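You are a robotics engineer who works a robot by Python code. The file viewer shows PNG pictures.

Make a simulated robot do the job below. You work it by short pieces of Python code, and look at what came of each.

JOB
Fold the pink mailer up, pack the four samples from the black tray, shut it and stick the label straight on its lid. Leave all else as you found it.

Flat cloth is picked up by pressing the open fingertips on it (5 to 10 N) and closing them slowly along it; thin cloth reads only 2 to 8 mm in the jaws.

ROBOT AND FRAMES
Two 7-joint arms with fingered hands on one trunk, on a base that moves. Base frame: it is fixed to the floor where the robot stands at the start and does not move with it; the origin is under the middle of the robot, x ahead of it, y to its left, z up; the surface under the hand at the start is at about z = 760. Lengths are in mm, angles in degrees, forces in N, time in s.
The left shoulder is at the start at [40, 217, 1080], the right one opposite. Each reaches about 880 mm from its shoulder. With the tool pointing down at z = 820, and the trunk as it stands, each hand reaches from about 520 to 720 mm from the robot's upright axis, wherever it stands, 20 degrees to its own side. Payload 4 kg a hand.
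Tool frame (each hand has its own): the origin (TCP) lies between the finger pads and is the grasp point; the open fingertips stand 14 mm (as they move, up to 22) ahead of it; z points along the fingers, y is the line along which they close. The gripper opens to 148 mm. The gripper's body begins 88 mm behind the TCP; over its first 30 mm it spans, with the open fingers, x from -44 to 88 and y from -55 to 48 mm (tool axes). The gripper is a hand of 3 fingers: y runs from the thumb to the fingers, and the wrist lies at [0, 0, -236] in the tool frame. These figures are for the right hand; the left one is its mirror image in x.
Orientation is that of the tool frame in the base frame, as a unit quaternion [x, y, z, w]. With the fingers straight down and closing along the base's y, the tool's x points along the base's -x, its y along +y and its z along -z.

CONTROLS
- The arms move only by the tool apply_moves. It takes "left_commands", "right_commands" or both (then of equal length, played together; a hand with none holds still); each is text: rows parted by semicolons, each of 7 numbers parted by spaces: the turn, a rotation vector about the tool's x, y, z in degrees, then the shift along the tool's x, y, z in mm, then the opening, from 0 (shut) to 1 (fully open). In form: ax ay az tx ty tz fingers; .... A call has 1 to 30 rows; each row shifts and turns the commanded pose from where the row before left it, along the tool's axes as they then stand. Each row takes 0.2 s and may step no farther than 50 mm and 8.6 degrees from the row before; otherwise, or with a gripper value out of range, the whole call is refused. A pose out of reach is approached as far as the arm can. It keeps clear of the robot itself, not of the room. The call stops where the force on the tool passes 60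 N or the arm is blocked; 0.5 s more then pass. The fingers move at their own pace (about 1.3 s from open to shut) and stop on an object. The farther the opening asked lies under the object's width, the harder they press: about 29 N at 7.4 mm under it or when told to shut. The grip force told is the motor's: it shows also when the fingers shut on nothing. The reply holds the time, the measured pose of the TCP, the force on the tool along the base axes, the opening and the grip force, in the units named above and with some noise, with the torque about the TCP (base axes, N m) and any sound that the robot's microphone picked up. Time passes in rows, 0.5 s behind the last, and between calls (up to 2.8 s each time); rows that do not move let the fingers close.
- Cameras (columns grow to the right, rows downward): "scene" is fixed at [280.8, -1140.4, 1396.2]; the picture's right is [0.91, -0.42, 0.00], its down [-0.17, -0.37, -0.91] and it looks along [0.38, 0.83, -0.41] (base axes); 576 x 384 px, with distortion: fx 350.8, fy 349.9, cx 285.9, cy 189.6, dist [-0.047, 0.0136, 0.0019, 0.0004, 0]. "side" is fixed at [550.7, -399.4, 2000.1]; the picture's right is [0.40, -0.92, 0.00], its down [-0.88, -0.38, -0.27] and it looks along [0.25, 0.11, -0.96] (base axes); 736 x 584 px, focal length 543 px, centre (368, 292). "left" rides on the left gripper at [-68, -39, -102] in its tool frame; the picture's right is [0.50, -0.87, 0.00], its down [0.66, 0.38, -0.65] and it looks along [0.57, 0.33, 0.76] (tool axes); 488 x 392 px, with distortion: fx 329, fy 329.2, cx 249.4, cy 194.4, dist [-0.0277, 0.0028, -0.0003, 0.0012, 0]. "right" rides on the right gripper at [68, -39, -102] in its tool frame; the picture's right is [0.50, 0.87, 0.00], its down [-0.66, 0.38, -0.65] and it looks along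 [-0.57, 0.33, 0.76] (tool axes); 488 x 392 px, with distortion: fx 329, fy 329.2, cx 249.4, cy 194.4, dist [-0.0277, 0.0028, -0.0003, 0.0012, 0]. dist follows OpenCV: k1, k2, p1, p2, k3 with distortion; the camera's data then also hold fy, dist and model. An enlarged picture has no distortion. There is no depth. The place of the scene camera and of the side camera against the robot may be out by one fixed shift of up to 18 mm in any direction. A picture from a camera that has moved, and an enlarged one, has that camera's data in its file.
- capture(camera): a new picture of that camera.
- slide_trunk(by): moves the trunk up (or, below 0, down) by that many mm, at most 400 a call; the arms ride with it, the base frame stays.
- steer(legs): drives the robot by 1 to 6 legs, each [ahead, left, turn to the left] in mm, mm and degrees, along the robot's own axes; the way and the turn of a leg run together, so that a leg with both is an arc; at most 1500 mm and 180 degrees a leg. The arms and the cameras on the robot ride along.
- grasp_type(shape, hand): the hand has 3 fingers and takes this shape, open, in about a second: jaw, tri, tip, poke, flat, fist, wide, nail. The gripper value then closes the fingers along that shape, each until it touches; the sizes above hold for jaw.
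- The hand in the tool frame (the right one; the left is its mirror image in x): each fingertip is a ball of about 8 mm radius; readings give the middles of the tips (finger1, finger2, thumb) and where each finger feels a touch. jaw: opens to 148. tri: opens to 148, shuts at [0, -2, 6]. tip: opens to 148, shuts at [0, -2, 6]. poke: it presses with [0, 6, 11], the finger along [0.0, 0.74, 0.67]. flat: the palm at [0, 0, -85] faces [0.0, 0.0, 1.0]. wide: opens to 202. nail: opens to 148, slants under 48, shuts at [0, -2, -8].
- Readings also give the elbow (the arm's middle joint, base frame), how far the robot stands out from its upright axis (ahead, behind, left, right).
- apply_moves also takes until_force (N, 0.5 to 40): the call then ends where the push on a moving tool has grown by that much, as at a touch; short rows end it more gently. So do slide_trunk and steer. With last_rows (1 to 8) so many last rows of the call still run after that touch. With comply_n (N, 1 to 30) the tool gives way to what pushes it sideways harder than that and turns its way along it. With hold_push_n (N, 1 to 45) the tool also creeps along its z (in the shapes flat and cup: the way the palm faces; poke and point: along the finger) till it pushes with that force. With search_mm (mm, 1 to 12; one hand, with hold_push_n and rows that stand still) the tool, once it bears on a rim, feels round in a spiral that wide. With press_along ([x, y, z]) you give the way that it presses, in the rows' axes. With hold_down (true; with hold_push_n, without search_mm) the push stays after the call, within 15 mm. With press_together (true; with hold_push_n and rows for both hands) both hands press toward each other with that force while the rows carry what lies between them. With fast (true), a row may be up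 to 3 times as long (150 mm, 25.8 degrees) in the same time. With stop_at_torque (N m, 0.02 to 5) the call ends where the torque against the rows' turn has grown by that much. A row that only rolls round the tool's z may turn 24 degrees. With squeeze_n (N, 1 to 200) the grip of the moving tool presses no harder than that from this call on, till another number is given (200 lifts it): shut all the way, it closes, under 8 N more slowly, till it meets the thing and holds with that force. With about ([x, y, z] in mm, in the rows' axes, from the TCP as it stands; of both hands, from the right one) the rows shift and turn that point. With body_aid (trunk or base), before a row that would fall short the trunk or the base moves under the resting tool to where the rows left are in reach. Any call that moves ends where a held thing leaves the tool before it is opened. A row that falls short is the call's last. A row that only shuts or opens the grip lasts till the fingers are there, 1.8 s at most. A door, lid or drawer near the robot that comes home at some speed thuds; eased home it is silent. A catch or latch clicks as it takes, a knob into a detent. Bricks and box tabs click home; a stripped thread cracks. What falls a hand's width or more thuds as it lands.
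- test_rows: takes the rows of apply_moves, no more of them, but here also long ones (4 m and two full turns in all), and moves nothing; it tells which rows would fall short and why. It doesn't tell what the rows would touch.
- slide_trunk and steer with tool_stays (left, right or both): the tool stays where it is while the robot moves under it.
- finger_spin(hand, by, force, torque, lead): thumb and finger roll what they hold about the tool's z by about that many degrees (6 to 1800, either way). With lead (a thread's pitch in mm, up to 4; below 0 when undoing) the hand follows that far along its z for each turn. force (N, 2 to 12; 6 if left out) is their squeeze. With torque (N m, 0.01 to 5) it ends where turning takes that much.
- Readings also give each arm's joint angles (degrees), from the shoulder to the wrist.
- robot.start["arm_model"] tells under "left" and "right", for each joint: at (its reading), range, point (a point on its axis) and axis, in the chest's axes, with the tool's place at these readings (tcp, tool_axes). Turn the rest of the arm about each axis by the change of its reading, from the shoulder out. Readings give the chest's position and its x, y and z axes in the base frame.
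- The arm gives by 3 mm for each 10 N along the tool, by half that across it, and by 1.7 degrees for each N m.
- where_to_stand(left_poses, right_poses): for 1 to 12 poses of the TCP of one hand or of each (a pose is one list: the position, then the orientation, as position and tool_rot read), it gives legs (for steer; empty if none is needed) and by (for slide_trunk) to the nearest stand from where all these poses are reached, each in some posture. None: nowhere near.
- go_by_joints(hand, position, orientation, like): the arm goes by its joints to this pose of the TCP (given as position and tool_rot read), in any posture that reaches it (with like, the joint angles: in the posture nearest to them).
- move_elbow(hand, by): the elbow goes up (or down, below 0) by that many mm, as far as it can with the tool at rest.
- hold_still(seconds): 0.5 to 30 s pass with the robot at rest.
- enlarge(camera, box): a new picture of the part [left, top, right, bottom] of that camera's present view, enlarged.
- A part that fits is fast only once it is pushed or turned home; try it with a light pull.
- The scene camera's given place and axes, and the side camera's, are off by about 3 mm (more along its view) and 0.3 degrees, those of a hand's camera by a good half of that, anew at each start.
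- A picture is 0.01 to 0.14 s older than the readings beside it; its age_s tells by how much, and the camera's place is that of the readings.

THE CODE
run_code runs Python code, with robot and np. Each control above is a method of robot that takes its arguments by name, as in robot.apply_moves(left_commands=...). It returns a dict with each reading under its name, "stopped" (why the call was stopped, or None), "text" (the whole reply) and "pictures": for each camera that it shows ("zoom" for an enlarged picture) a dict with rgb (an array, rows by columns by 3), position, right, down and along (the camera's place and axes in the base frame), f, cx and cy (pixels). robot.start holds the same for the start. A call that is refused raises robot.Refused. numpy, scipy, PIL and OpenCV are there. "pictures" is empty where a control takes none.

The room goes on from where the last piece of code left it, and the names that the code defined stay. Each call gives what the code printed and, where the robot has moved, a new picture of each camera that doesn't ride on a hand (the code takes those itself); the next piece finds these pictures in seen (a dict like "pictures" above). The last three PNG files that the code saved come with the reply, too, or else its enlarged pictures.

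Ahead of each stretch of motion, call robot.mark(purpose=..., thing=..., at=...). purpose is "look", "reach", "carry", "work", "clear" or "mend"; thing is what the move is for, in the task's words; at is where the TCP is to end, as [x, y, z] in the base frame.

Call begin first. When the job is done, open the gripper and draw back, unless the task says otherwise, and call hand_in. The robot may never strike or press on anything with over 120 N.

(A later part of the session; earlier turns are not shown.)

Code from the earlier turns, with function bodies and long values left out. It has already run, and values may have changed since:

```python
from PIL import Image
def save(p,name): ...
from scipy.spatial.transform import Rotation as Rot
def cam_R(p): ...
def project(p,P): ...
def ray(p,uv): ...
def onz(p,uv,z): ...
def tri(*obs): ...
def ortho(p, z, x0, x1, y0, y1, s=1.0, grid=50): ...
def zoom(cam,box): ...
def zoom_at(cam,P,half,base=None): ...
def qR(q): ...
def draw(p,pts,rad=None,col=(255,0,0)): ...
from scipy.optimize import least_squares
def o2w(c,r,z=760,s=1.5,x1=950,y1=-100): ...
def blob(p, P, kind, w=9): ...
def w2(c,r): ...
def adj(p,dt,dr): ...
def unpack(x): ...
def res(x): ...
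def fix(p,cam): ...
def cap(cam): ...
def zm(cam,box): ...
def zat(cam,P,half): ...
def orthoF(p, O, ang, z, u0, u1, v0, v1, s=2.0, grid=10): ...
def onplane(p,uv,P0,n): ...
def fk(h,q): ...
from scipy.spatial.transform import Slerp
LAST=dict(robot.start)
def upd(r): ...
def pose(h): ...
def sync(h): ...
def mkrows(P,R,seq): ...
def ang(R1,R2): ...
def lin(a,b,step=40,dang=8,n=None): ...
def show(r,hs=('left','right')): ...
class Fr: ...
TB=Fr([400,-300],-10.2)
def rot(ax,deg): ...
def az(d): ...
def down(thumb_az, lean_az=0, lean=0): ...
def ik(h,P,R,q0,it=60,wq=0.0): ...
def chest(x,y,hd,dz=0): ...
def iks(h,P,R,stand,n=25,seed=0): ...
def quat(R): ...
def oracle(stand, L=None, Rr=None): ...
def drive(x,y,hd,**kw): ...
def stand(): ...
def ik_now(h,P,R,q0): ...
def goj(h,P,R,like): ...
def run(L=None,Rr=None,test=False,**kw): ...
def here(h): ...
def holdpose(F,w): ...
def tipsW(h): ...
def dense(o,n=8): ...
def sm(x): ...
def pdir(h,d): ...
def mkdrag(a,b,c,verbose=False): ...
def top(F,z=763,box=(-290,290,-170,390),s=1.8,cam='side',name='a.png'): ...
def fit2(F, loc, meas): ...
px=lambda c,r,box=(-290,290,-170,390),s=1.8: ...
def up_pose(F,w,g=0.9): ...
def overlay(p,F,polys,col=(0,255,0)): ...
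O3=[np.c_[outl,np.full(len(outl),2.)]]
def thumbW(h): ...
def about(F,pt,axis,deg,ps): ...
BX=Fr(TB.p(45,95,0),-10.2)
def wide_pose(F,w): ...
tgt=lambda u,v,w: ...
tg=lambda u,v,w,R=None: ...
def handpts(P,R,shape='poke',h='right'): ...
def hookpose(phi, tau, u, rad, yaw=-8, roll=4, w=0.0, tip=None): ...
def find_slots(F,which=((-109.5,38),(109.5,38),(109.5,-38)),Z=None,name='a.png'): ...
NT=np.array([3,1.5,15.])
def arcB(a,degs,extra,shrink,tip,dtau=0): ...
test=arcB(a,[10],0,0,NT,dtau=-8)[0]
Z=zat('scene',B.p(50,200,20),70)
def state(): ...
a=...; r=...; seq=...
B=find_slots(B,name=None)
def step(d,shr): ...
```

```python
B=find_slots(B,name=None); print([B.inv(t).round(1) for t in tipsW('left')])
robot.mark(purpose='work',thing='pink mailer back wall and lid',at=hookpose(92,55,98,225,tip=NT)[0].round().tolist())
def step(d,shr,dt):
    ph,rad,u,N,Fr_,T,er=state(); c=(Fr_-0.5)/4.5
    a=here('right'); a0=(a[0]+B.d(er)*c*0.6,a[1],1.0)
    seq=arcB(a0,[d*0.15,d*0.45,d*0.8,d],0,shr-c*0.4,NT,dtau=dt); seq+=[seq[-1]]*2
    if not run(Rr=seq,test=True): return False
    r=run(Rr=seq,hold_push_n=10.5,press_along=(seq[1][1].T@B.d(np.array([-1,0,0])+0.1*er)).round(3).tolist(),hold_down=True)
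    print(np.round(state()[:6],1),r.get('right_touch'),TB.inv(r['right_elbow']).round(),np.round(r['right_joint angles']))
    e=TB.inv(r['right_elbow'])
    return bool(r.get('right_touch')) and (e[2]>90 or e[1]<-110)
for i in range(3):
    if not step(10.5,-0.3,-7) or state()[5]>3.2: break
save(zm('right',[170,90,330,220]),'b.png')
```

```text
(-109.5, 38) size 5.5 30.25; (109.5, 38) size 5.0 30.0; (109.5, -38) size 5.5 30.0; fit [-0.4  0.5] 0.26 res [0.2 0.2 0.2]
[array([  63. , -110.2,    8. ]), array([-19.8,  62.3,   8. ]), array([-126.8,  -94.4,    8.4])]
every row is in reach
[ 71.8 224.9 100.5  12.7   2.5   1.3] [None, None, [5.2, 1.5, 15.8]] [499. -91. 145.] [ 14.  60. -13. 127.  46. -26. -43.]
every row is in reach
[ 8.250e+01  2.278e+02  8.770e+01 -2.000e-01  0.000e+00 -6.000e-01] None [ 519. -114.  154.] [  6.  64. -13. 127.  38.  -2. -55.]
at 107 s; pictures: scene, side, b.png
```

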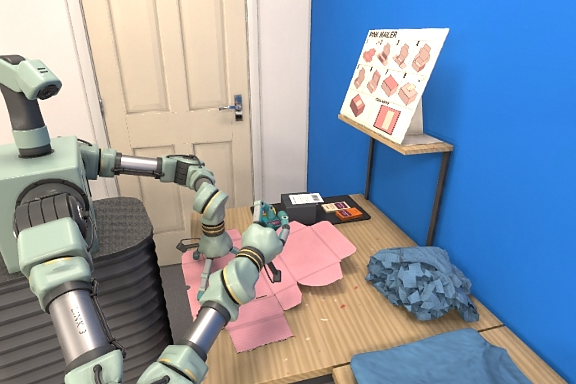

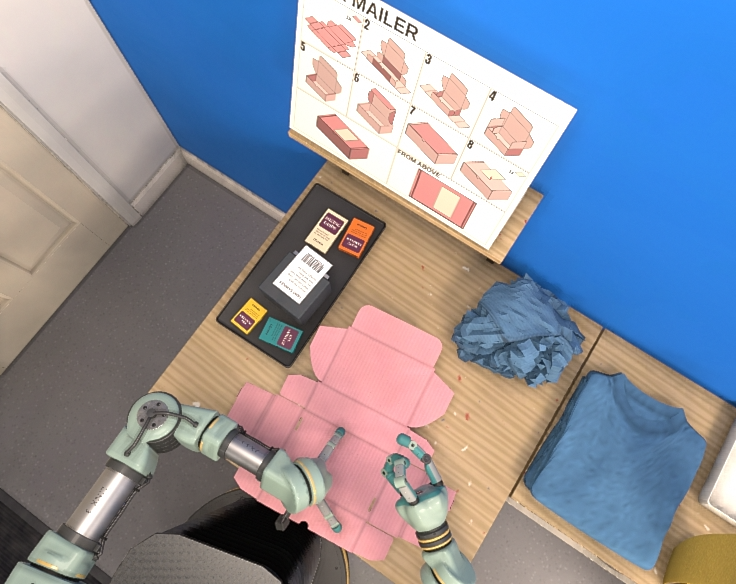

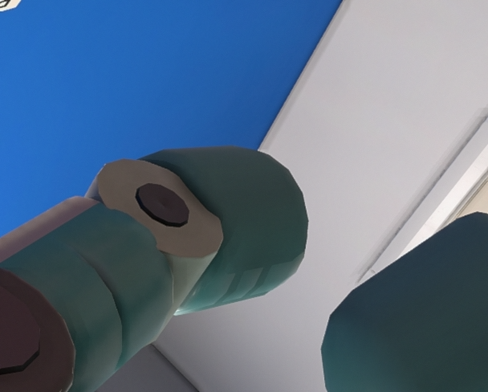

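```python
def panels(A):
    # polygons of the blank in its own frame for the given fold angles
    g=lambda k:A.get(k,0.)
    def T(Rm,o): return lambda X:(np.array(X,float)-o)@Rm.T+o
    def ch(*fs):
        def f(X):
            for q in fs[::-1]: X=q(X)
            return X
        return f
    z=0.5; P2=lambda L,s=1:np.array([(s*u,v,z) for u,v in L],float); out={}
    tB=T(rot('u',g('B')),[0,72,z]); tL=ch(tB,T(rot('u',g('L')),[0,141,z])); tT=ch(tL,T(rot('u',g('T')),[0,281,z])); tF=T(rot('u',-g('F')),[0,-72,z])
    out['base']=P2([(-116,-72),(116,-72),(116,72),(-116,72)])
    out['B']=tB(P2([(-113,72),(113,72),(113,141),(-113,141)])); out['F']=tF(P2([(-113,-72),(113,-72),(113,-140.5),(-113,-140.5)]))
    out['L']=tL(P2([(-105,141),(105,141),(105,281),(-105,281)]))
    out['T']=tT(P2([(-100,281),(100,281),(100,326),(95,339),(82,344),(-82,344),(-95,339),(-100,326)]))
    for n,s in (('r',1),('l',-1)):
        hv=lambda k,u:T(rot('v',-s*g(k+n)),[s*u,0,z])
        out['W'+n]=tL(hv('W',105)(P2([(105,144),(120,148),(135,159),(150,177),(165,202),(165,253),(105,273)],s)))
        out['EB'+n]=tB(hv('EB',113)(P2([(113,75),(177,75),(180,78),(180,122),(157,136),(113,138)],s)))
        out['EF'+n]=tF(hv('EF',113)(P2([(113,-75),(177,-75),(180,-78),(180,-122),(157,-136),(113,-138)],s)))
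        tS=hv('S',116); tR=ch(tS,hv('R',185)); tI=ch(tR,hv('I',192))
        out['S'+n]=tS(P2([(116,-73),(185,-73),(185,73),(116,73)],s)); out['R'+n]=tR(P2([(185,-69),(192,-69),(192,69),(185,69)],s))
        out['I'+n]=tI(P2([(192,-68),(259,-66),(259,66),(192,68)],s))
    return out
def ov(p,F,A,keys=None):
    pn=panels(A); return overlay(p,F,[np.vstack([v,v[:1]]) for k,v in pn.items() if keys is None or k in keys])
B=find_slots(B,name=None)
Za=zat('scene',B.p(60,200,40),60); Zb=zat('side',B.p(0,200,30),110)
Image.fromarray(ov(Za,B,{'B':20},['B','L','T','Wr','EBr'])).save('a.png'); Image.fromarray(ov(Zb,B,{'B':20},['B','L','T','Wr','EBr','Wl','EBl'])).save('b.png')
```

```text
(-109.5, 38) size 5.5 30.5; (109.5, 38) size 6.5 24.25; (109.5, -38) size 5.25 30.25; fit [2.4 1.2] 0.25 res [2.1 5.6 3.6]
at 107 s; pictures: a.png, b.png
```

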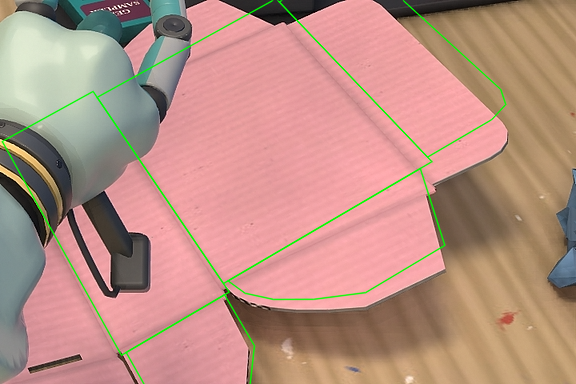

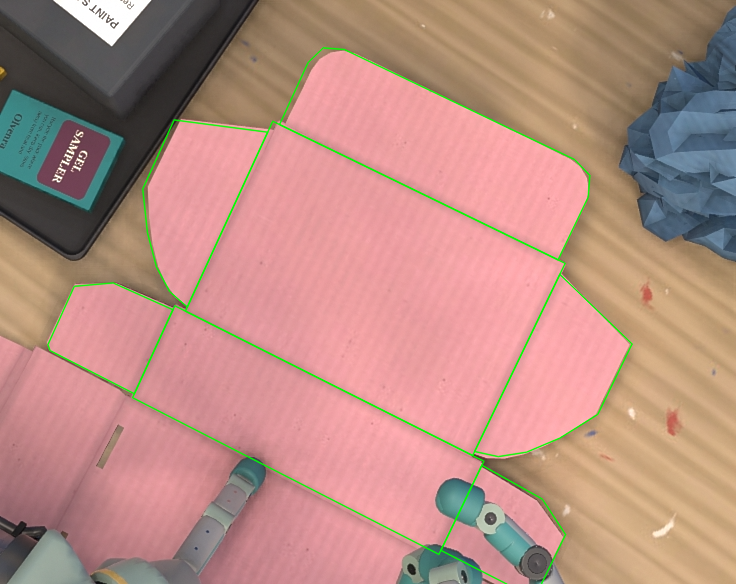

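```python
B=find_slots(B,which=((-109.5,38),(109.5,-38)),name=None)
def fitang(F,A0,keys,obs):
    # obs: (picture, pixel, panel, corner index)
    def f(x):
        pn=panels({**A0,**dict(zip(keys,x))}); return np.concatenate([project(p,F.p(pn[k][i]))[0]-uv for p,uv,k,i in obs])
    s=least_squares(f,[A0.get(k,0) for k in keys]); A={**A0,**dict(zip(keys,s.x.round(1)))}; print({k:A[k] for k in keys},'px',np.abs(s.fun).max().round(1)); return A
A=fitang(B,{'B':20,'L':-8},['B','L'],[(Za,(226,288),'L',1),(Za,(435,189),'L',2),(Za,(444,270),'Wr',5),(Za,(364,308),'Wr',4)])
def pdist(X,poly):
    n=np.cross(poly[1]-poly[0],poly[-1]-poly[0]); n/=np.linalg.norm(n); d=(X-poly[0])@n; Q=X-np.outer(d,n)
    E=np.roll(poly,-1,0)-poly; sg=np.einsum('ijk,k->ij',np.cross(E[None],Q[:,None]-poly[None]),n); ins=(sg>=0).all(1)|(sg<=0).all(1)
    t=np.clip(np.einsum('ijk,jk->ij',X[:,None]-poly[None],E)/(E*E).sum(1),0,1); de=np.linalg.norm(X[:,None]-poly[None]-t[...,None]*E[None],axis=2).min(1)
    return np.where(ins,np.abs(d),de)
def finger_rz(shape,g):
    # tip, DIP, PIP, base as (radius, z)
    if shape=='wide': return [(109,-12),(93,-29),(71,-53),(35,-92)]
    r=8+74*g
    if shape=='nail' and g<=0.33: tip=(r,-7.5); dip=(r+19,-17.5)
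    else:
        s=np.radians(np.interp(g,[0,0.5,1],[35,25,-16])); tip=(r,6); dip=(r+23*np.sin(s),6-23*np.cos(s))
    b=np.array([35,-92.]); d=np.array(dip)-b; L=np.linalg.norm(d); x=(L*L+53**2-33**2)/(2*L); y=np.sqrt(max(53**2-x*x,0)); e=d/L
    return [tip,dip,tuple(b+e*x+np.array([e[1],-e[0]])*y),tuple(b)]
def handmodel(h,shape,g=1.0):
    sx=1 if h=='right' else -1; L=[]; N=[]
    for nm,dr in (('th',(0,-1)),('f1',(sx*.866,.5)),('f2',(-sx*.866,.5))):
        if shape=='poke': ch=[(0,6),(12,-12.6),(27,-40),(35,-92)] if nm=='th' else [(17,-29),(39,-30),(63,-50),(35,-92)]
        else: ch=finger_rz(shape,g)
        for i in range(3):
            for f in (0,0.5) if i<2 else (0,0.33,0.66):
                r,z=np.array(ch[i])*(1-f)+np.array(ch[i+1])*f; L.append((dr[0]*r,dr[1]*r,z,9 if (i,f)==(0,0) else 10.5)); N.append(nm+'%.1f'%(i+f))
    for k in range(6): L.append((32*np.cos(k*1.047),32*np.sin(k*1.047),-106,20)); N.append('palm')
    L+=[(0,0,-135,42),(0,0,-175,42),(0,0,-236,65),(sx*74,-43,-106,17)]; N+=['neck','neck','wrist','cam']
    return np.array(L,float),N
def clear(h,shape,ps,F,A,skip=(),top=3):
    L,N=handmodel(h,shape,ps[2]); X=(ps[0]+L[:,:3]@ps[1].T-F.O)@F.M; out=[]
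    for k,poly in panels(A).items():
        d=pdist(X,poly)-L[:,3]-1.5; out+=[(round(float(x),1),N[i],k) for i,x in enumerate(d) if not any(N[i].startswith(s) for s in skip)]
    out+=[(round(float(X[i,2]+1-L[i,3]),1),N[i],'table') for i in range(len(N))]
    return sorted(out)[:top]
PK=np.array([0,0.,6])
def under(phi,u,rad,off,spin,tau=60,yaw=-10):
    R=B.R(rot('u',spin)@rot('w',yaw)@down(0,0,tau)); T=np.array([u,72,0.5])+rot('u',phi)@np.array([0,rad,-off])
    return (B.p(T)-R@PK,R,1.0)
for nm,ps,AA in [('out',under(17,172,112,14,5),A),('in',under(17,140,108,13,5),A)]+[(ph,under(ph,139,105,10,5+(ph-17)*0.65),{'B':ph-2,'L':4,'Wr':5}) for ph in (30,50,70,90,100)]:
    print(nm,clear('right','poke',ps,B,AA),ik_now('right',*ps[:2],[45,45,-30,90,110,-60,-60])[0].round())
```

```text
(-109.5, 38) size 5.75 30.25; (109.5, -38) size 5.75 30.0; fit [-2.1 -1.8] -0.47 res [0.1 0.1]
{'B': np.float64(15.8), 'L': np.float64(-2.4)} px 5.5
out [(7.3, 'th0.0', 'Wr'), (8.9, 'th1.0', 'table'), (9.1, 'th1.5', 'table')] [ 44.  51. -35.  61. 145. -89. -61.]
in [(-2.7, 'th0.5', 'Wr'), (-1.4, 'th0.0', 'Wr'), (2.0, 'th1.0', 'Wr')] [ 42.  50. -35.  68. 141. -83. -58.]
30 [(-3.8, 'f20.5', 'Wr'), (-2.3, 'f21.0', 'Wr'), (-1.5, 'f20.0', 'Wr')] [ 36.  54. -30.  78. 138. -75. -63.]
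50 [(-7.3, 'f20.5', 'Wr'), (-7.2, 'f21.0', 'Wr'), (-4.0, 'f20.0', 'Wr')] [ 26.  57. -22.  91. 134. -65. -72.]
70 [(-10.7, 'f21.0', 'Wr'), (-10.1, 'f20.5', 'Wr'), (-6.3, 'f20.0', 'Wr')] [ 13.  60. -11. 102. 132. -55. -85.]
90 [(-7.9, 'f20.5', 'Wr'), (-7.3, 'f20.0', 'Wr'), (-5.9, 'f21.0', 'Wr')] [  -2.   57.    1.  110.  132.  -48. -101.]
100 [(-6.7, 'f20.0', 'Wr'), (-6.0, 'f20.5', 'Wr'), (-3.2, 'f21.0', 'Wr')] [  -8.   55.    6.  113.  134.  -47. -110.]
at 107 s; pictures: 254_zoom.png
```

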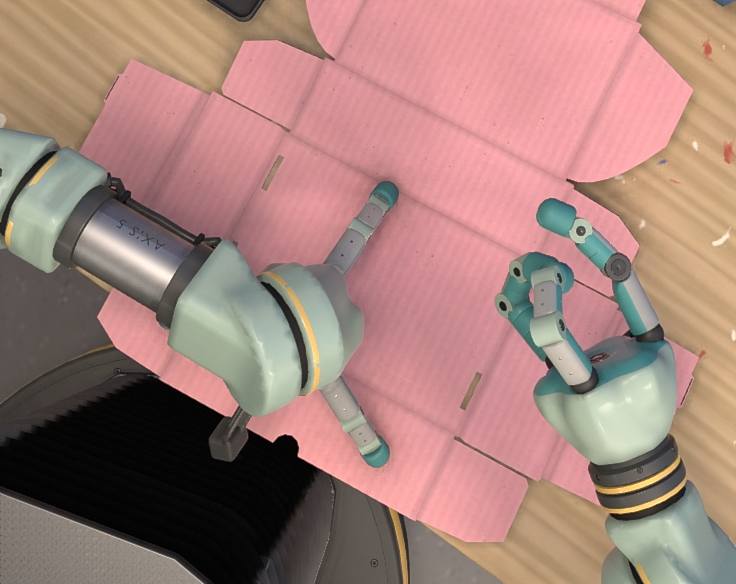

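```python
def best(phi,AA,u,rad,off,guess):
    res_=[]
    for spin in np.arange(phi-40,phi+11,10):
        for tau in (55,62,70,78,86):
            for yaw in (-30,-20,-10,0,10):
                ps=under(phi,u,rad,off,spin,tau,yaw); c=clear('right','poke',ps,B,AA,skip=('th0',),top=1)[0]
                res_.append((min(c[0],5)-0.03*np.abs(np.array([spin,tau,yaw])-guess).sum(),c,spin,tau,yaw))
    return sorted(res_,key=lambda t:-t[0])[0]
for ph,AA in [(16,A)]+[(p,{'B':p-2,'L':4,'Wr':5}) for p in (30,50,70,85,100)]:
    print(ph,best(ph,AA,138,100,11,[ph-10,60+ph*0.2,-10]))
```

```text
16 (np.float64(4.763999999999999), (4.8, 'th1.0', 'Wr'), np.int64(6), 62, -10)
30 (np.float64(4.07), (5.6, 'f20.5', 'Wr'), np.int64(20), 55, -30)
50 (np.float64(3.3200000000000003), (6.5, 'cam', 'Ir'), np.int64(10), 86, 0)
70 (np.float64(3.5300000000000002), (5.3, 'th1.0', 'Wr'), np.int64(80), 55, 0)
85 (np.float64(3.5300000000000002), (5.0, 'f20.5', 'Wr'), np.int64(55), 86, 10)
100 (np.float64(3.62), (5.0, 'f20.5', 'Wr'), np.int64(70), 86, 10)
at 107 s; pictures: none, as the robot has not moved
```

```python
from scipy.interpolate import PchipInterpolator
def path(keys,step=38,dang=7.8,ease=True):
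    # smooth path through key poses; returns the rows' poses
    keys=list(keys); c=[0]
    for a,b in zip(keys,keys[1:]): c.append(c[-1]+max(np.linalg.norm(b[0]-a[0])/step,ang(a[1],b[1])/dang,0.5))
    c=np.array(c); Pf=PchipInterpolator(c,np.array([k[0] for k in keys])); Sl=Slerp(c,Rot.from_matrix([k[1] for k in keys])); gs=[k[2] for k in keys]
    s=np.linspace(0,c[-1],600); Ps=Pf(s); Rs=Sl(s); da=np.degrees((Rs[:-1].inv()*Rs[1:]).magnitude())
    cost=np.r_[0,np.cumsum(np.maximum(np.maximum(np.linalg.norm(np.diff(Ps,axis=0),axis=1)/step,da/dang),1e-6))]
    n=int(np.ceil(cost[-1]+(0.5 if ease else 0))); w=np.ones(n)
    if ease and n>1: w[-1]=0.5
    ss=np.interp(np.cumsum(w)/w.sum()*cost[-1],cost,s)
    return [(Pf(x),Sl(min(x,c[-1])).as_matrix(),float(np.interp(x,c,gs))) for x in ss]
def chk(h,shape,seq,F,AA,skip=(),n=3):
    o=[]
    for i,ps in enumerate(seq): o.append((*clear(h,shape,ps,F,AA[i] if isinstance(AA,list) else AA,skip,1)[0],i))
    print('clearance',sorted(o)[:n])
def pushpose(ph,off=10.5):
    f=(ph-16)/84; return under(ph,139,99,off,ph-10-17*f,62+23*f,-10+19*f)
sync('right'); a=here('right')
app=path([a,under(45,190,150,0,30,58,-10),under(16,180,103,12,6,62,-10),under(16,158,100,13,6,62,-10),pushpose(16,13)])
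chk('right','poke',app,B,A)
phs=[20,26,33,41,49,57,65,73,81,88,94,98]; arc=[pushpose(p) for p in phs]
chk('right','poke',arc,B,[{'B':p-2,'L':4,'Wr':5} for p in phs],skip=('th0',))
print([round(ang(x[1],y[1]),1) for x,y in zip(app[-1:]+arc,arc)],len(app))
print(run(Rr=app+arc,test=True))
```

```text
clearance [(0.9, 'th0.0', 'Wr', 12), (2.8, 'th2.0', 'table', 11), (6.2, 'cam', 'table', 10)]
clearance [(-8.3, 'f21.0', 'Wr', 5), (-8.3, 'f21.0', 'Wr', 6), (-7.1, 'f20.5', 'Wr', 4)]
[np.float64(3.7), np.float64(5.5), np.float64(6.3), np.float64(7.2), np.float64(7.1), np.float64(7.0), np.float64(7.0), np.float64(6.9), np.float64(6.9), np.float64(5.9), np.float64(5.1), np.float64(3.3)] 13
every row is in reach
True
at 107 s; pictures: scene, side
```

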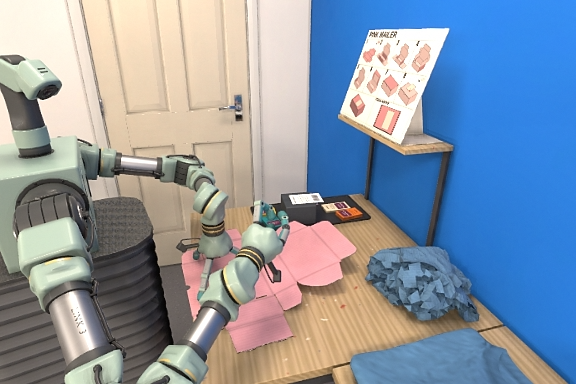

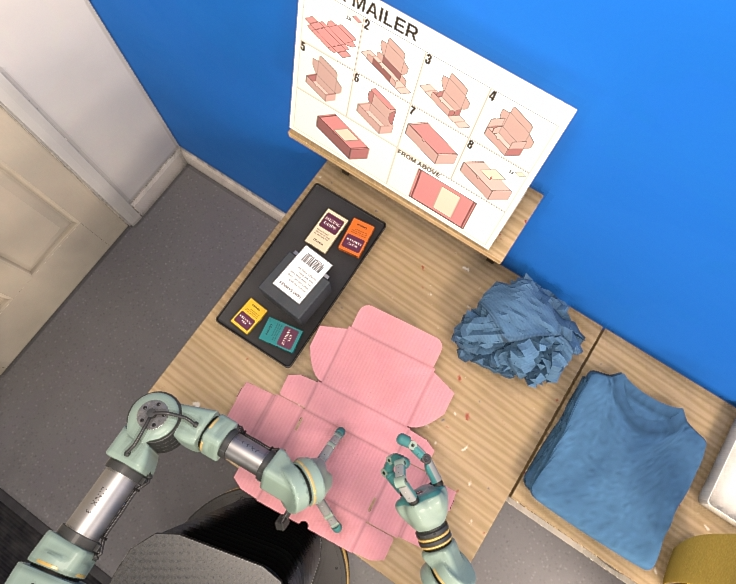

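```python
import itertools
bestc=[]
for ds,t1,y1,pw in itertools.product((-5,5,15),(55,62,70),(0,10,20),(1,2)):
    def pp(ph):
        f=(ph-16)/84; return under(ph,139,99,10.5,ph-10+(ds+10)*min(1,2*f),62+(t1-62)*f,-10+(y1+10)*f**pw)
    c=min(clear('right','poke',pp(p),B,{'B':p-2,'L':4,'Wr':6},('th0',),1)[0] for p in (26,41,57,73,88,98)); bestc.append((c,ds,t1,y1,pw))
for x in sorted(bestc,reverse=True)[:8]: print(x)
```

```text
((0.0, 'cam', 'table'), 15, 55, 20, 1)
((-0.2, 'f20.5', 'Wr'), 5, 55, 10, 1)
((-0.3, 'f20.5', 'Wr'), 5, 62, 10, 1)
((-0.5, 'f20.5', 'Wr'), 5, 55, 20, 1)
((-0.7, 'f20.5', 'Wr'), 5, 62, 20, 1)
((-0.7, 'f20.5', 'Wr'), -5, 55, 0, 2)
((-0.7, 'f20.0', 'Wr'), -5, 55, 10, 2)
((-1.0, 'f20.5', 'Wr'), -5, 55, 0, 1)
at 107 s; pictures: none, as the robot has not moved
```

```python
def pushpose(ph,off=10.5,u=140):
    f=(ph-16)/84; return under(ph,u,99,off,ph-10+14*min(1,2*max(f,0)),62-4*f,-10+22*f)
robot.mark(purpose='mend',thing='pink mailer back wall and lid',at=pushpose(16)[0].round().tolist())
app=path([a,under(45,190,150,0,30,58,-10),under(17,182,103,10,6,60,-10),under(16,165,100,12,6,60,-10)])
r=run(Rr=app); print((pose('right')[0]-app[-1][0]).round(1),TB.inv(r['right_elbow']).round(),r['right_ft_force'],r.get('right_touch')); sync('right')
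print(B.inv(thumbW('right')).round(1))
save(cap('right'),'a.png'); Image.fromarray(ov(zat('side',thumbW('right'),60),B,A,['B','L','Wr','EBr'])).save('b.png')
```

```text
[ 1.4 -1.7 -1. ] [459.  29. 262.] [-0.5, 0.8, 0.3] None
[167.2 172.4  15.5]
at 111 s; pictures: scene, side, a.png, b.png
```

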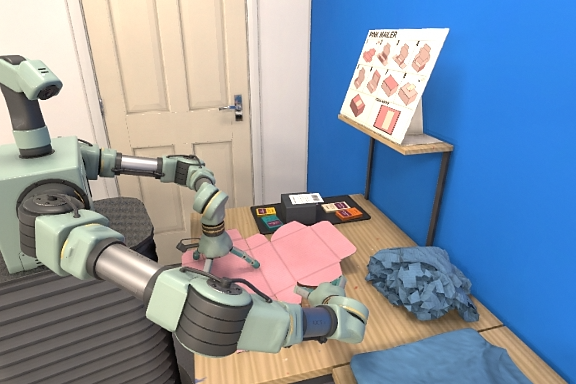

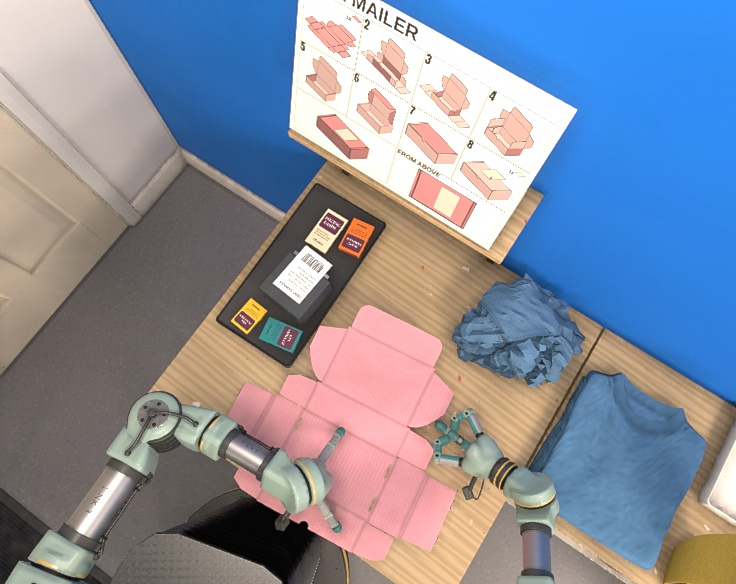

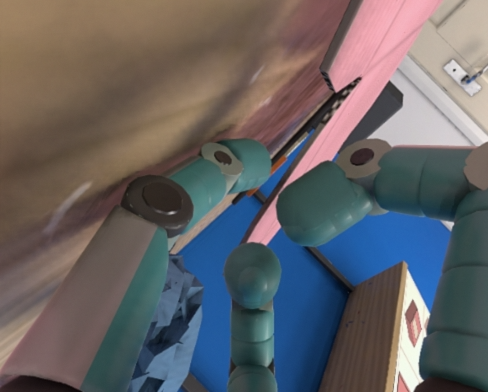

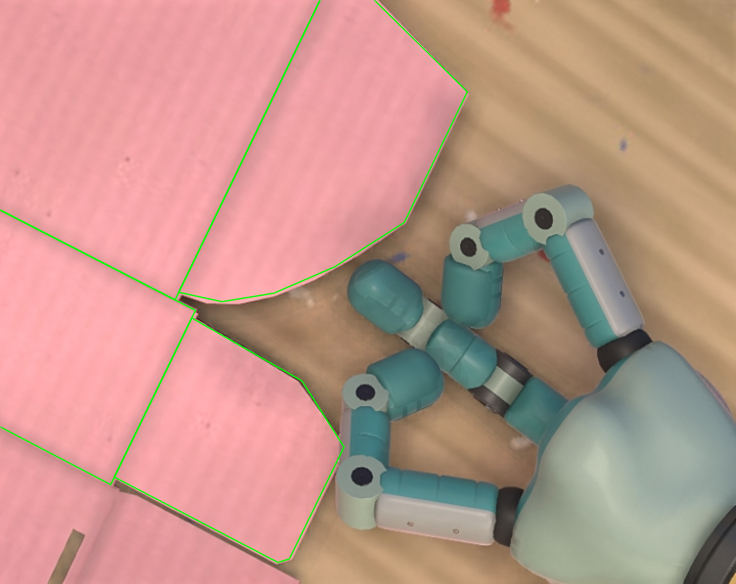

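```python
Z=zm('right',[200,40,380,260]); im=ov(Z,B,A,['Wr','EBr']); Image.fromarray(draw({**Z,'rgb':im},[thumbW('right')],10)).resize((976,784)).save('a.png')
```

```text
at 111 s; pictures: a.png
```

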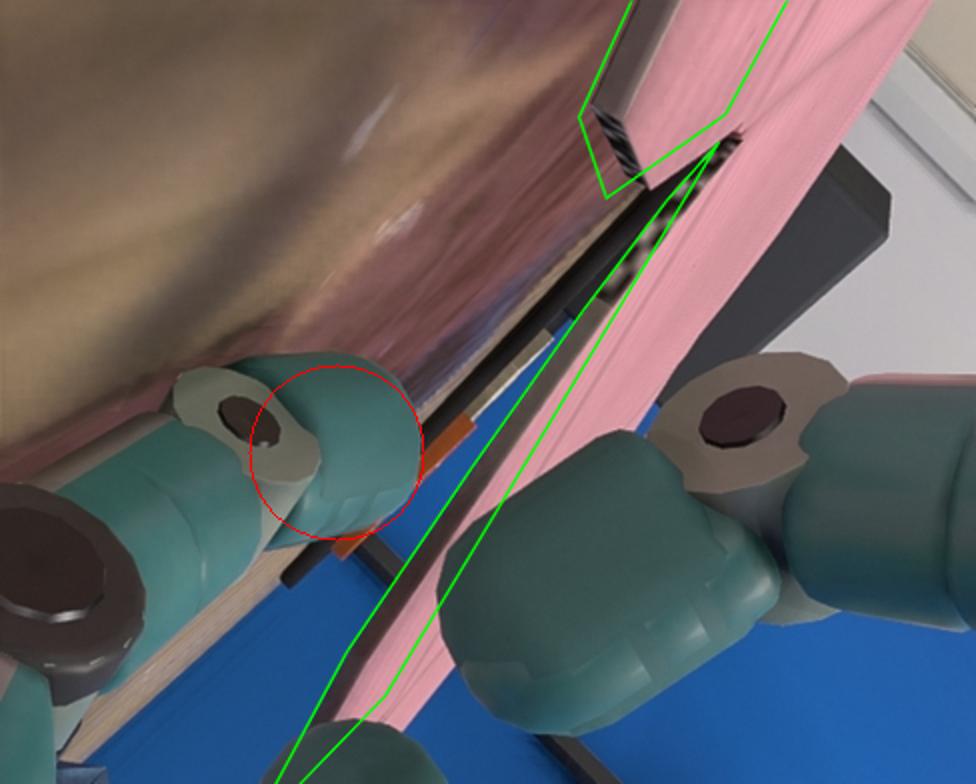

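```python
robot.mark(purpose='work',thing='pink mailer back wall and lid',at=pushpose(97)[0].round().tolist())
seq=[pushpose(16,12,150),pushpose(17,11.5,141)]+[pushpose(p) for p in (21,27,33,39,45,51,57,64,71,78,85,91,95,97)]
print([round(ang(x[1],y[1]),1) for x,y in zip([here('right')]+seq,seq)])
r=run(Rr=seq+[seq[-1]]*2); show(r,['right']); print(TB.inv(r['right_elbow']).round(),B.M.T@np.array(r['right_mean force']))
save(cap('right'),'a.png'); Image.fromarray(ov(zat('side',B.p(0,50,100),130),B,{'B':95,'L':4},['B','L','T','Wr','EBr','EBl','Wl'])).save('b.png')
```

```text
[np.float64(1.9), np.float64(1.4), np.float64(5.4), np.float64(8.1), np.float64(8.1), np.float64(8.1), np.float64(8.1), np.float64(8.1), np.float64(8.2), np.float64(7.6), np.float64(7.3), np.float64(7.3), np.float64(7.3), np.float64(6.3), np.float64(4.2), np.float64(2.1)]
stopped: None t 114.8
right P [553.2, -503.9, 863.1] F [2.4, -1.5, 1.2] T [-0.03, -0.04, -0.04] w 0.0 g 0.1 q [18.0, 80.0, -49.0, 112.0, 20.0, 29.0, -77.0]
   left_mean force : [-0.98, 5.32, 42.22]
   left_still pressing with : 40
   left_touch : [[-95.7, 55.5, -6.7], [99.3, 54.2, -7.7], [-0.3, -110.2, -9.1]]
   right_mean force : [2.56, -1.17, 0.17]
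   right_touch : [None, None, [-0.6, 6.3, 2.6]]
   right joints allow a turn about the tool's z of : [270.0, -170.0]
[ 547. -107.  242.] [1.02738468 2.62049246 0.17      ]
at 115 s; pictures: scene, side, a.png, b.png
```

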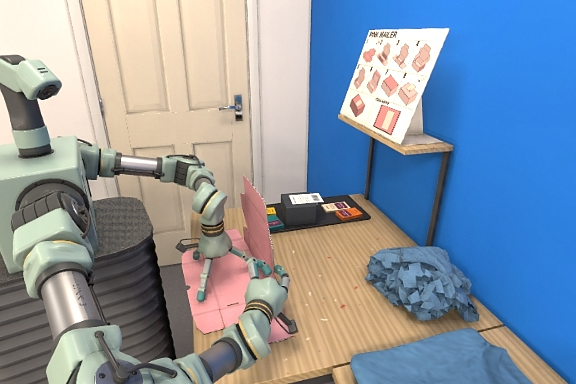

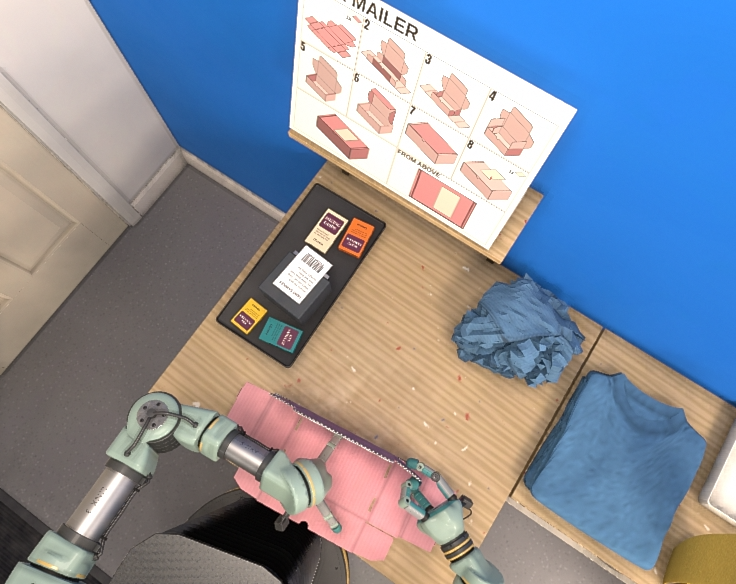

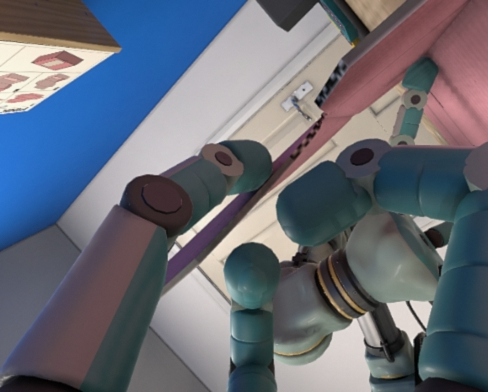

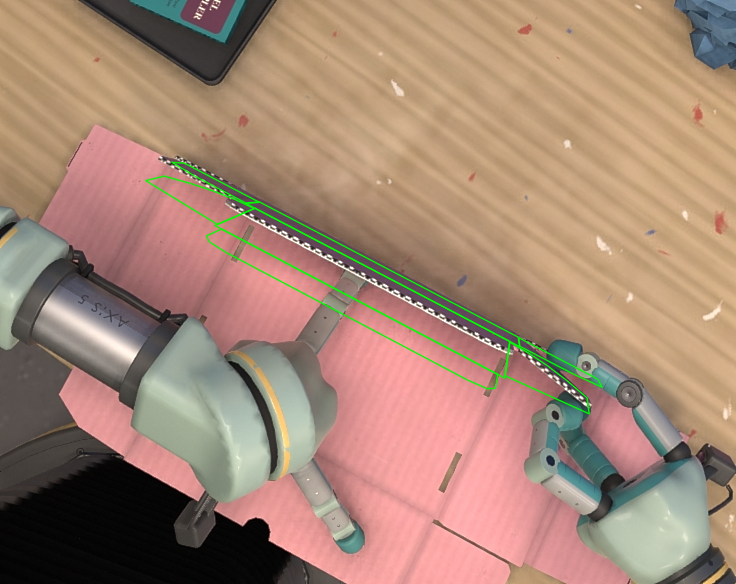

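```python
robot.mark(purpose='clear',thing='pink mailer back wall and lid',at=pushpose(70)[0].round().tolist())
def tang(ph): return (B.M.T@np.array(LAST['right_mean force']))@np.array([0,np.sin(np.radians(ph)),-np.cos(np.radians(ph))])
for ps in ((93,87,81),(76,71,66)):
    seq=[pushpose(p) for p in ps]; r=run(Rr=seq+[seq[-1]]*3); print(ps[-1],round(tang(ps[-1]),2),r.get('right_touch'))
    if not r.get('right_touch'): break
Za=zat('scene',B.p(0,100,120),90); Zb=zat('side',B.p(0,100,100),130)
Image.fromarray(ov(Za,B,{'B':ps[-1]},['B','L','T','Wr','EBr'])).save('a.png'); Image.fromarray(ov(Zb,B,{'B':ps[-1]},['B','L','T','Wr','EBr','Wl','EBl'])).save('b.png')
```

```text
81 1.67 [None, None, [-0.7, 6.2, 2.7]]
66 1.1 [None, None, [-0.8, 7.6, 2.9]]
at 118 s; pictures: scene, side, a.png, b.png
```

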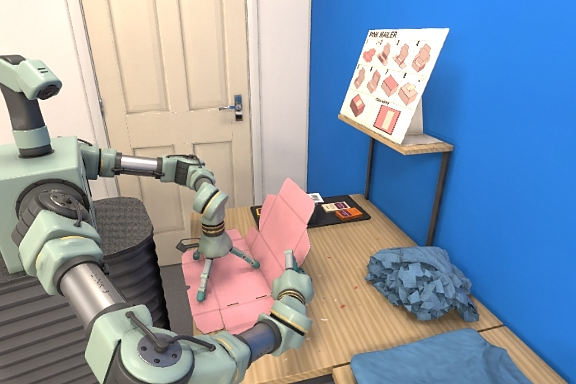

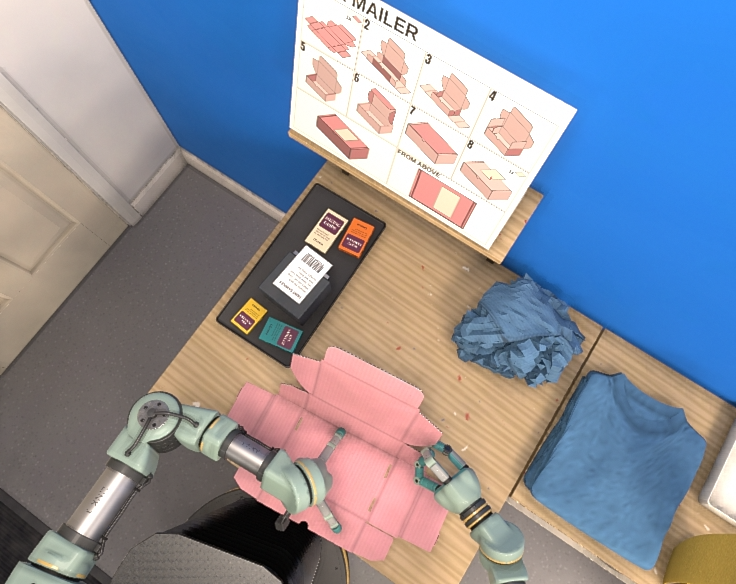

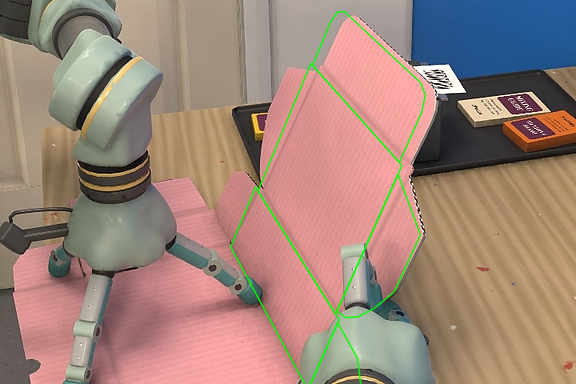

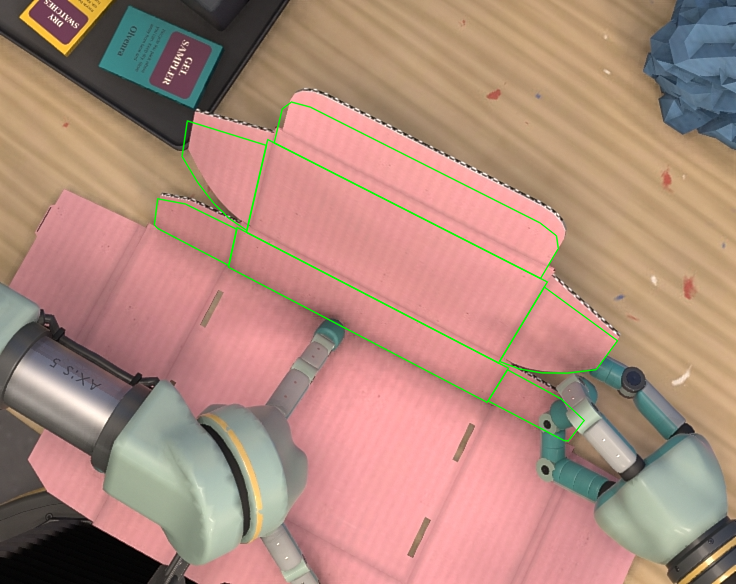

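```python
seq=[pushpose(p) for p in (60,54,48,42,37)]+[pushpose(35,12,165),pushpose(36,12,195)]
e=seq[-1]; seq+=path([e,(B.p(260,60,110),B.R(rot('w',-25)@down(0,0,55)),1.0)])
robot.mark(purpose='clear',thing='pink mailer back wall and lid',at=seq[-1][0].round().tolist())
print([round(ang(x[1],y[1]),1) for x,y in zip([here('right')]+seq,seq)])
r=run(Rr=seq); print(r['stopped'],TB.inv(r['right_elbow']).round())
B=find_slots(B,name=None); print(BX.inv(B.O).round(1),B.a-BX.a)
Za=zat('scene',B.p(0,150,80),80); Image.fromarray(ov(Za,B,{'B':43},['B','L','T','Wr','EBr'])).save('a.png')
sync('left'); P0,R0_=pose('left'); Pl=B.inv(P0); Rl=B.M.T@R0_; print([BX.inv(t).round(1) for t in tipsW('left')], LAST['left_torque'],LAST['left_ft_force'])
```

```text
[np.float64(6.2), np.float64(7.5), np.float64(8.2), np.float64(8.1), np.float64(6.8), np.float64(2.7), np.float64(1.4), np.float64(7.3), np.float64(7.3), np.float64(7.3), np.float64(7.3), np.float64(7.3), np.float64(3.6)]
None [ 563. -120.  310.]
(-109.5, 38) size 5.25 30.25; (109.5, 38) size 5.25 30.5; (109.5, -38) size 5.5 30.25; fit [0.2 0. ] -0.13 res [0.2 0.2 0.1]
[-6.3  8.2  0. ] 6.9189399224438155
[array([ 70.3, -96.6,   5.9]), array([-31.4,  66. ,   6. ]), array([-120. , -102.3,    7.1])] [0.17, 0.28, 1.06] [0.7, 3.9, 39.3]
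at 121 s; pictures: scene, side, a.png
```

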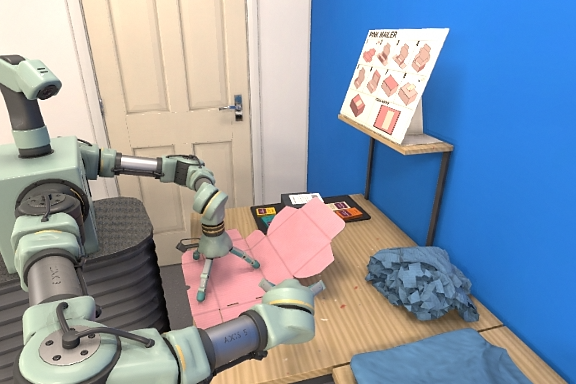

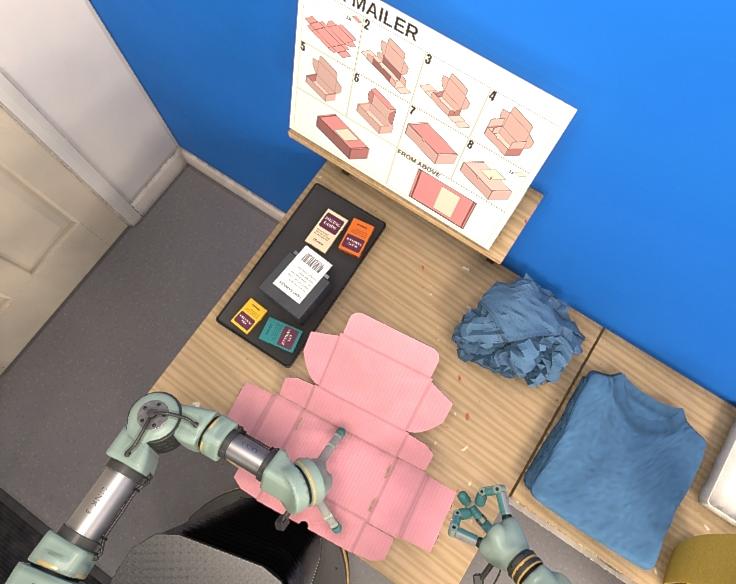

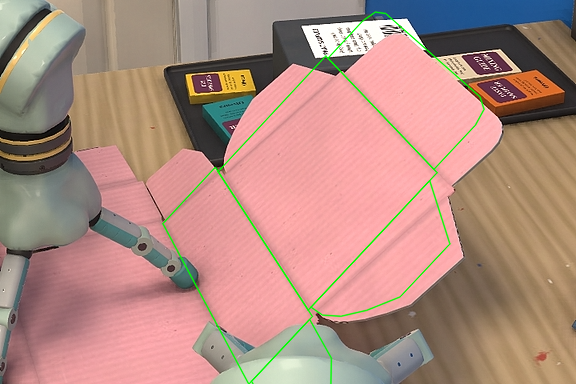

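```python
Bt=Fr(BX.p(3,1,0),BX.a-0.5); seq=[here('left')]*2
for k in range(1,7):
    s=sm(k/6); F=Fr(B.O+(Bt.O-B.O)*s,B.a+(Bt.a-B.a)*s); seq.append((F.p(Pl),F.R(Rl),1.0))
print([BX.inv(seq[-1][0]+seq[-1][1]@np.array(t)).round(1) for t in LAST['left_fingertips']])
robot.mark(purpose='work',thing='pink mailer',at=seq[-1][0].round().tolist())
r=run(L=seq,hold_push_n=14,press_along=[0,0,1]); print(r['left_ft_force'],r['left_torque'],[BX.inv(t).round(1) for t in tipsW('left')])
B=find_slots(Bt); print(BX.inv(B.O).round(1),B.a-BX.a)
```

```text
[array([  65.4, -112.7,    5.9]), array([-14.4,  61.6,   6. ]), array([-124. ,  -93.9,    7.1])]
[-0.1, -0.4, 14.0] [0.05, -0.05, 0.65] [array([  62.8, -114.3,    9.2]), array([-14.4,  59.9,   9. ]), array([-123.9,  -93.2,    8. ])]
(-109.5, 38) size 6.0 30.25; (109.5, 38) size 6.0 30.25; (109.5, -38) size 5.75 30.0; fit [-2.4  1.7] 2.04 res [0.2 0.2 0.1]
[0.6 2.7 0. ] 1.543486518948093
at 123 s; pictures: scene, side, a.png
```

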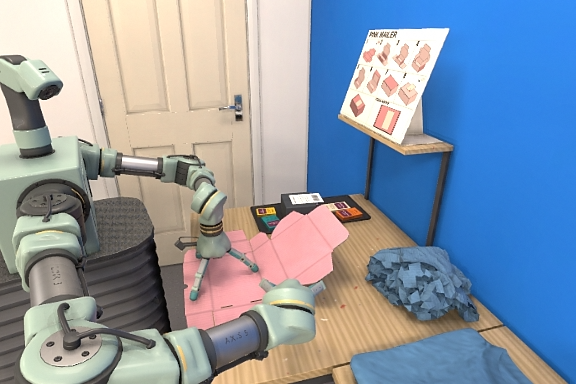

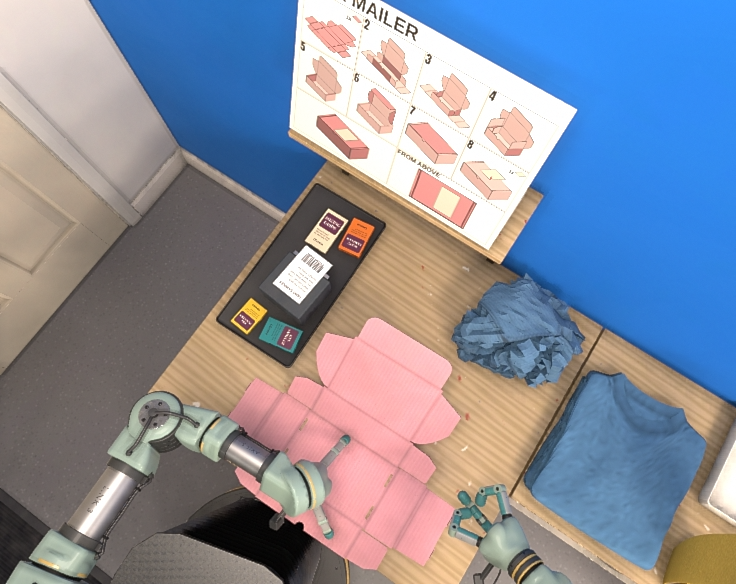

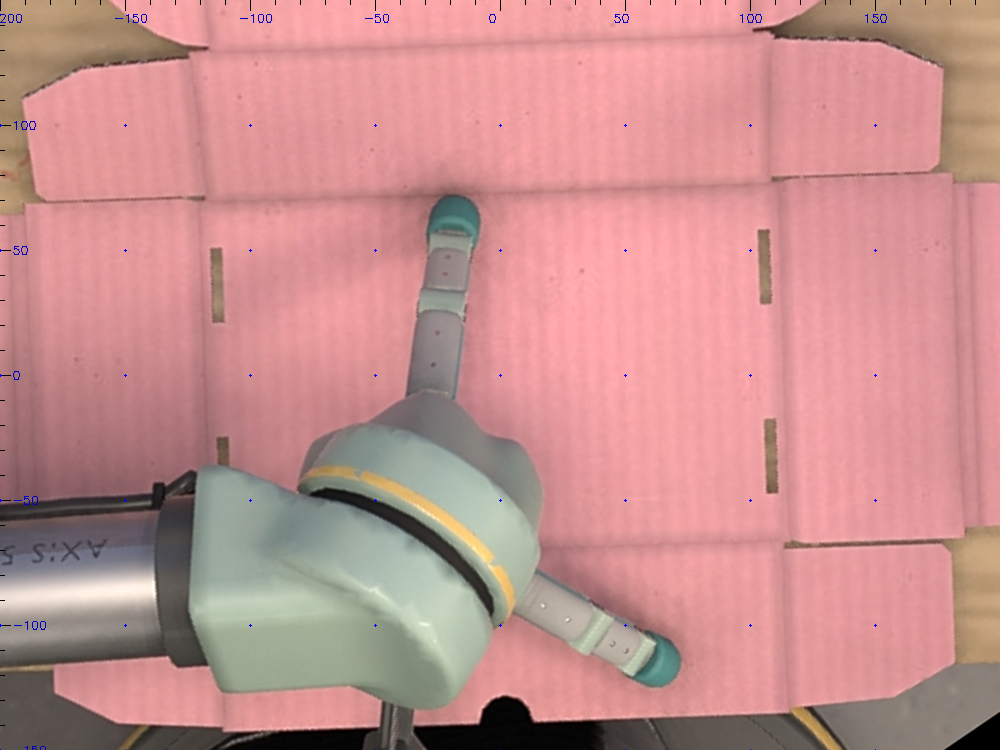

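```python
def basehold(F,w,g=0.37,c=(-30,22)): return (F.p(c[0],c[1],w+2+8.5+6),F.R(down(210)),g)
sync('left'); a=here('left')
robot.mark(purpose='reach',thing='pink mailer base',at=basehold(B,0)[0].round().tolist())
seq=[(a[0]+[0,0,14],a[1],1.0),(a[0]+[0,0,40],a[1],0.9)]; b=basehold(B,24); seq+=lin(seq[-1],(b[0],b[1],0.30),n=4)
r=run(L=seq); print(LAST['left_fingertips'],r['left_width'],(pose('left')[0]-b[0]).round(1))
s=B.p(-25,-500,0); r=drive(s[0],s[1],B.a,tool_stays='left'); show(r); print([B.inv(t).round(1) for t in tipsW('left')],B.inv(pose('right')[0]).round())
save(zat('scene',pose('left')[0]+[0,0,30],50),'a.png')
```

```text
[[-50.0, 28.9, 5.8], [49.9, 29.3, 6.1], [-0.3, -65.5, 6.1]] 111.9 [ 0.1 -4.1 -4.6]
None [2.6, -260.4, -8.6]
stopped: None t 128.1
left P [515.9, -341.4, 794.5] F [-0.1, 0.4, -0.6] T [-0.01, -0.05, 0.04] w 60.5 g 0.1 q [80.0, 10.0, -82.0, 83.0, 118.0, -116.0, 49.0]
right P [383.8, -720.5, 869.6] F [-0.6, -0.4, 0.5] T [-0.03, 0.0, 0.03] w 0.0 g 0.1 q [85.0, 90.0, -98.0, 102.0, -54.0, 55.0, 93.0]
[array([ 8.5,  5. , 27.6]), array([-23.4,  61.6,  28.2]), array([-58.2,   6.3,  27.7])] [370. -49. 109.]
at 128 s; pictures: scene, side, a.png
```

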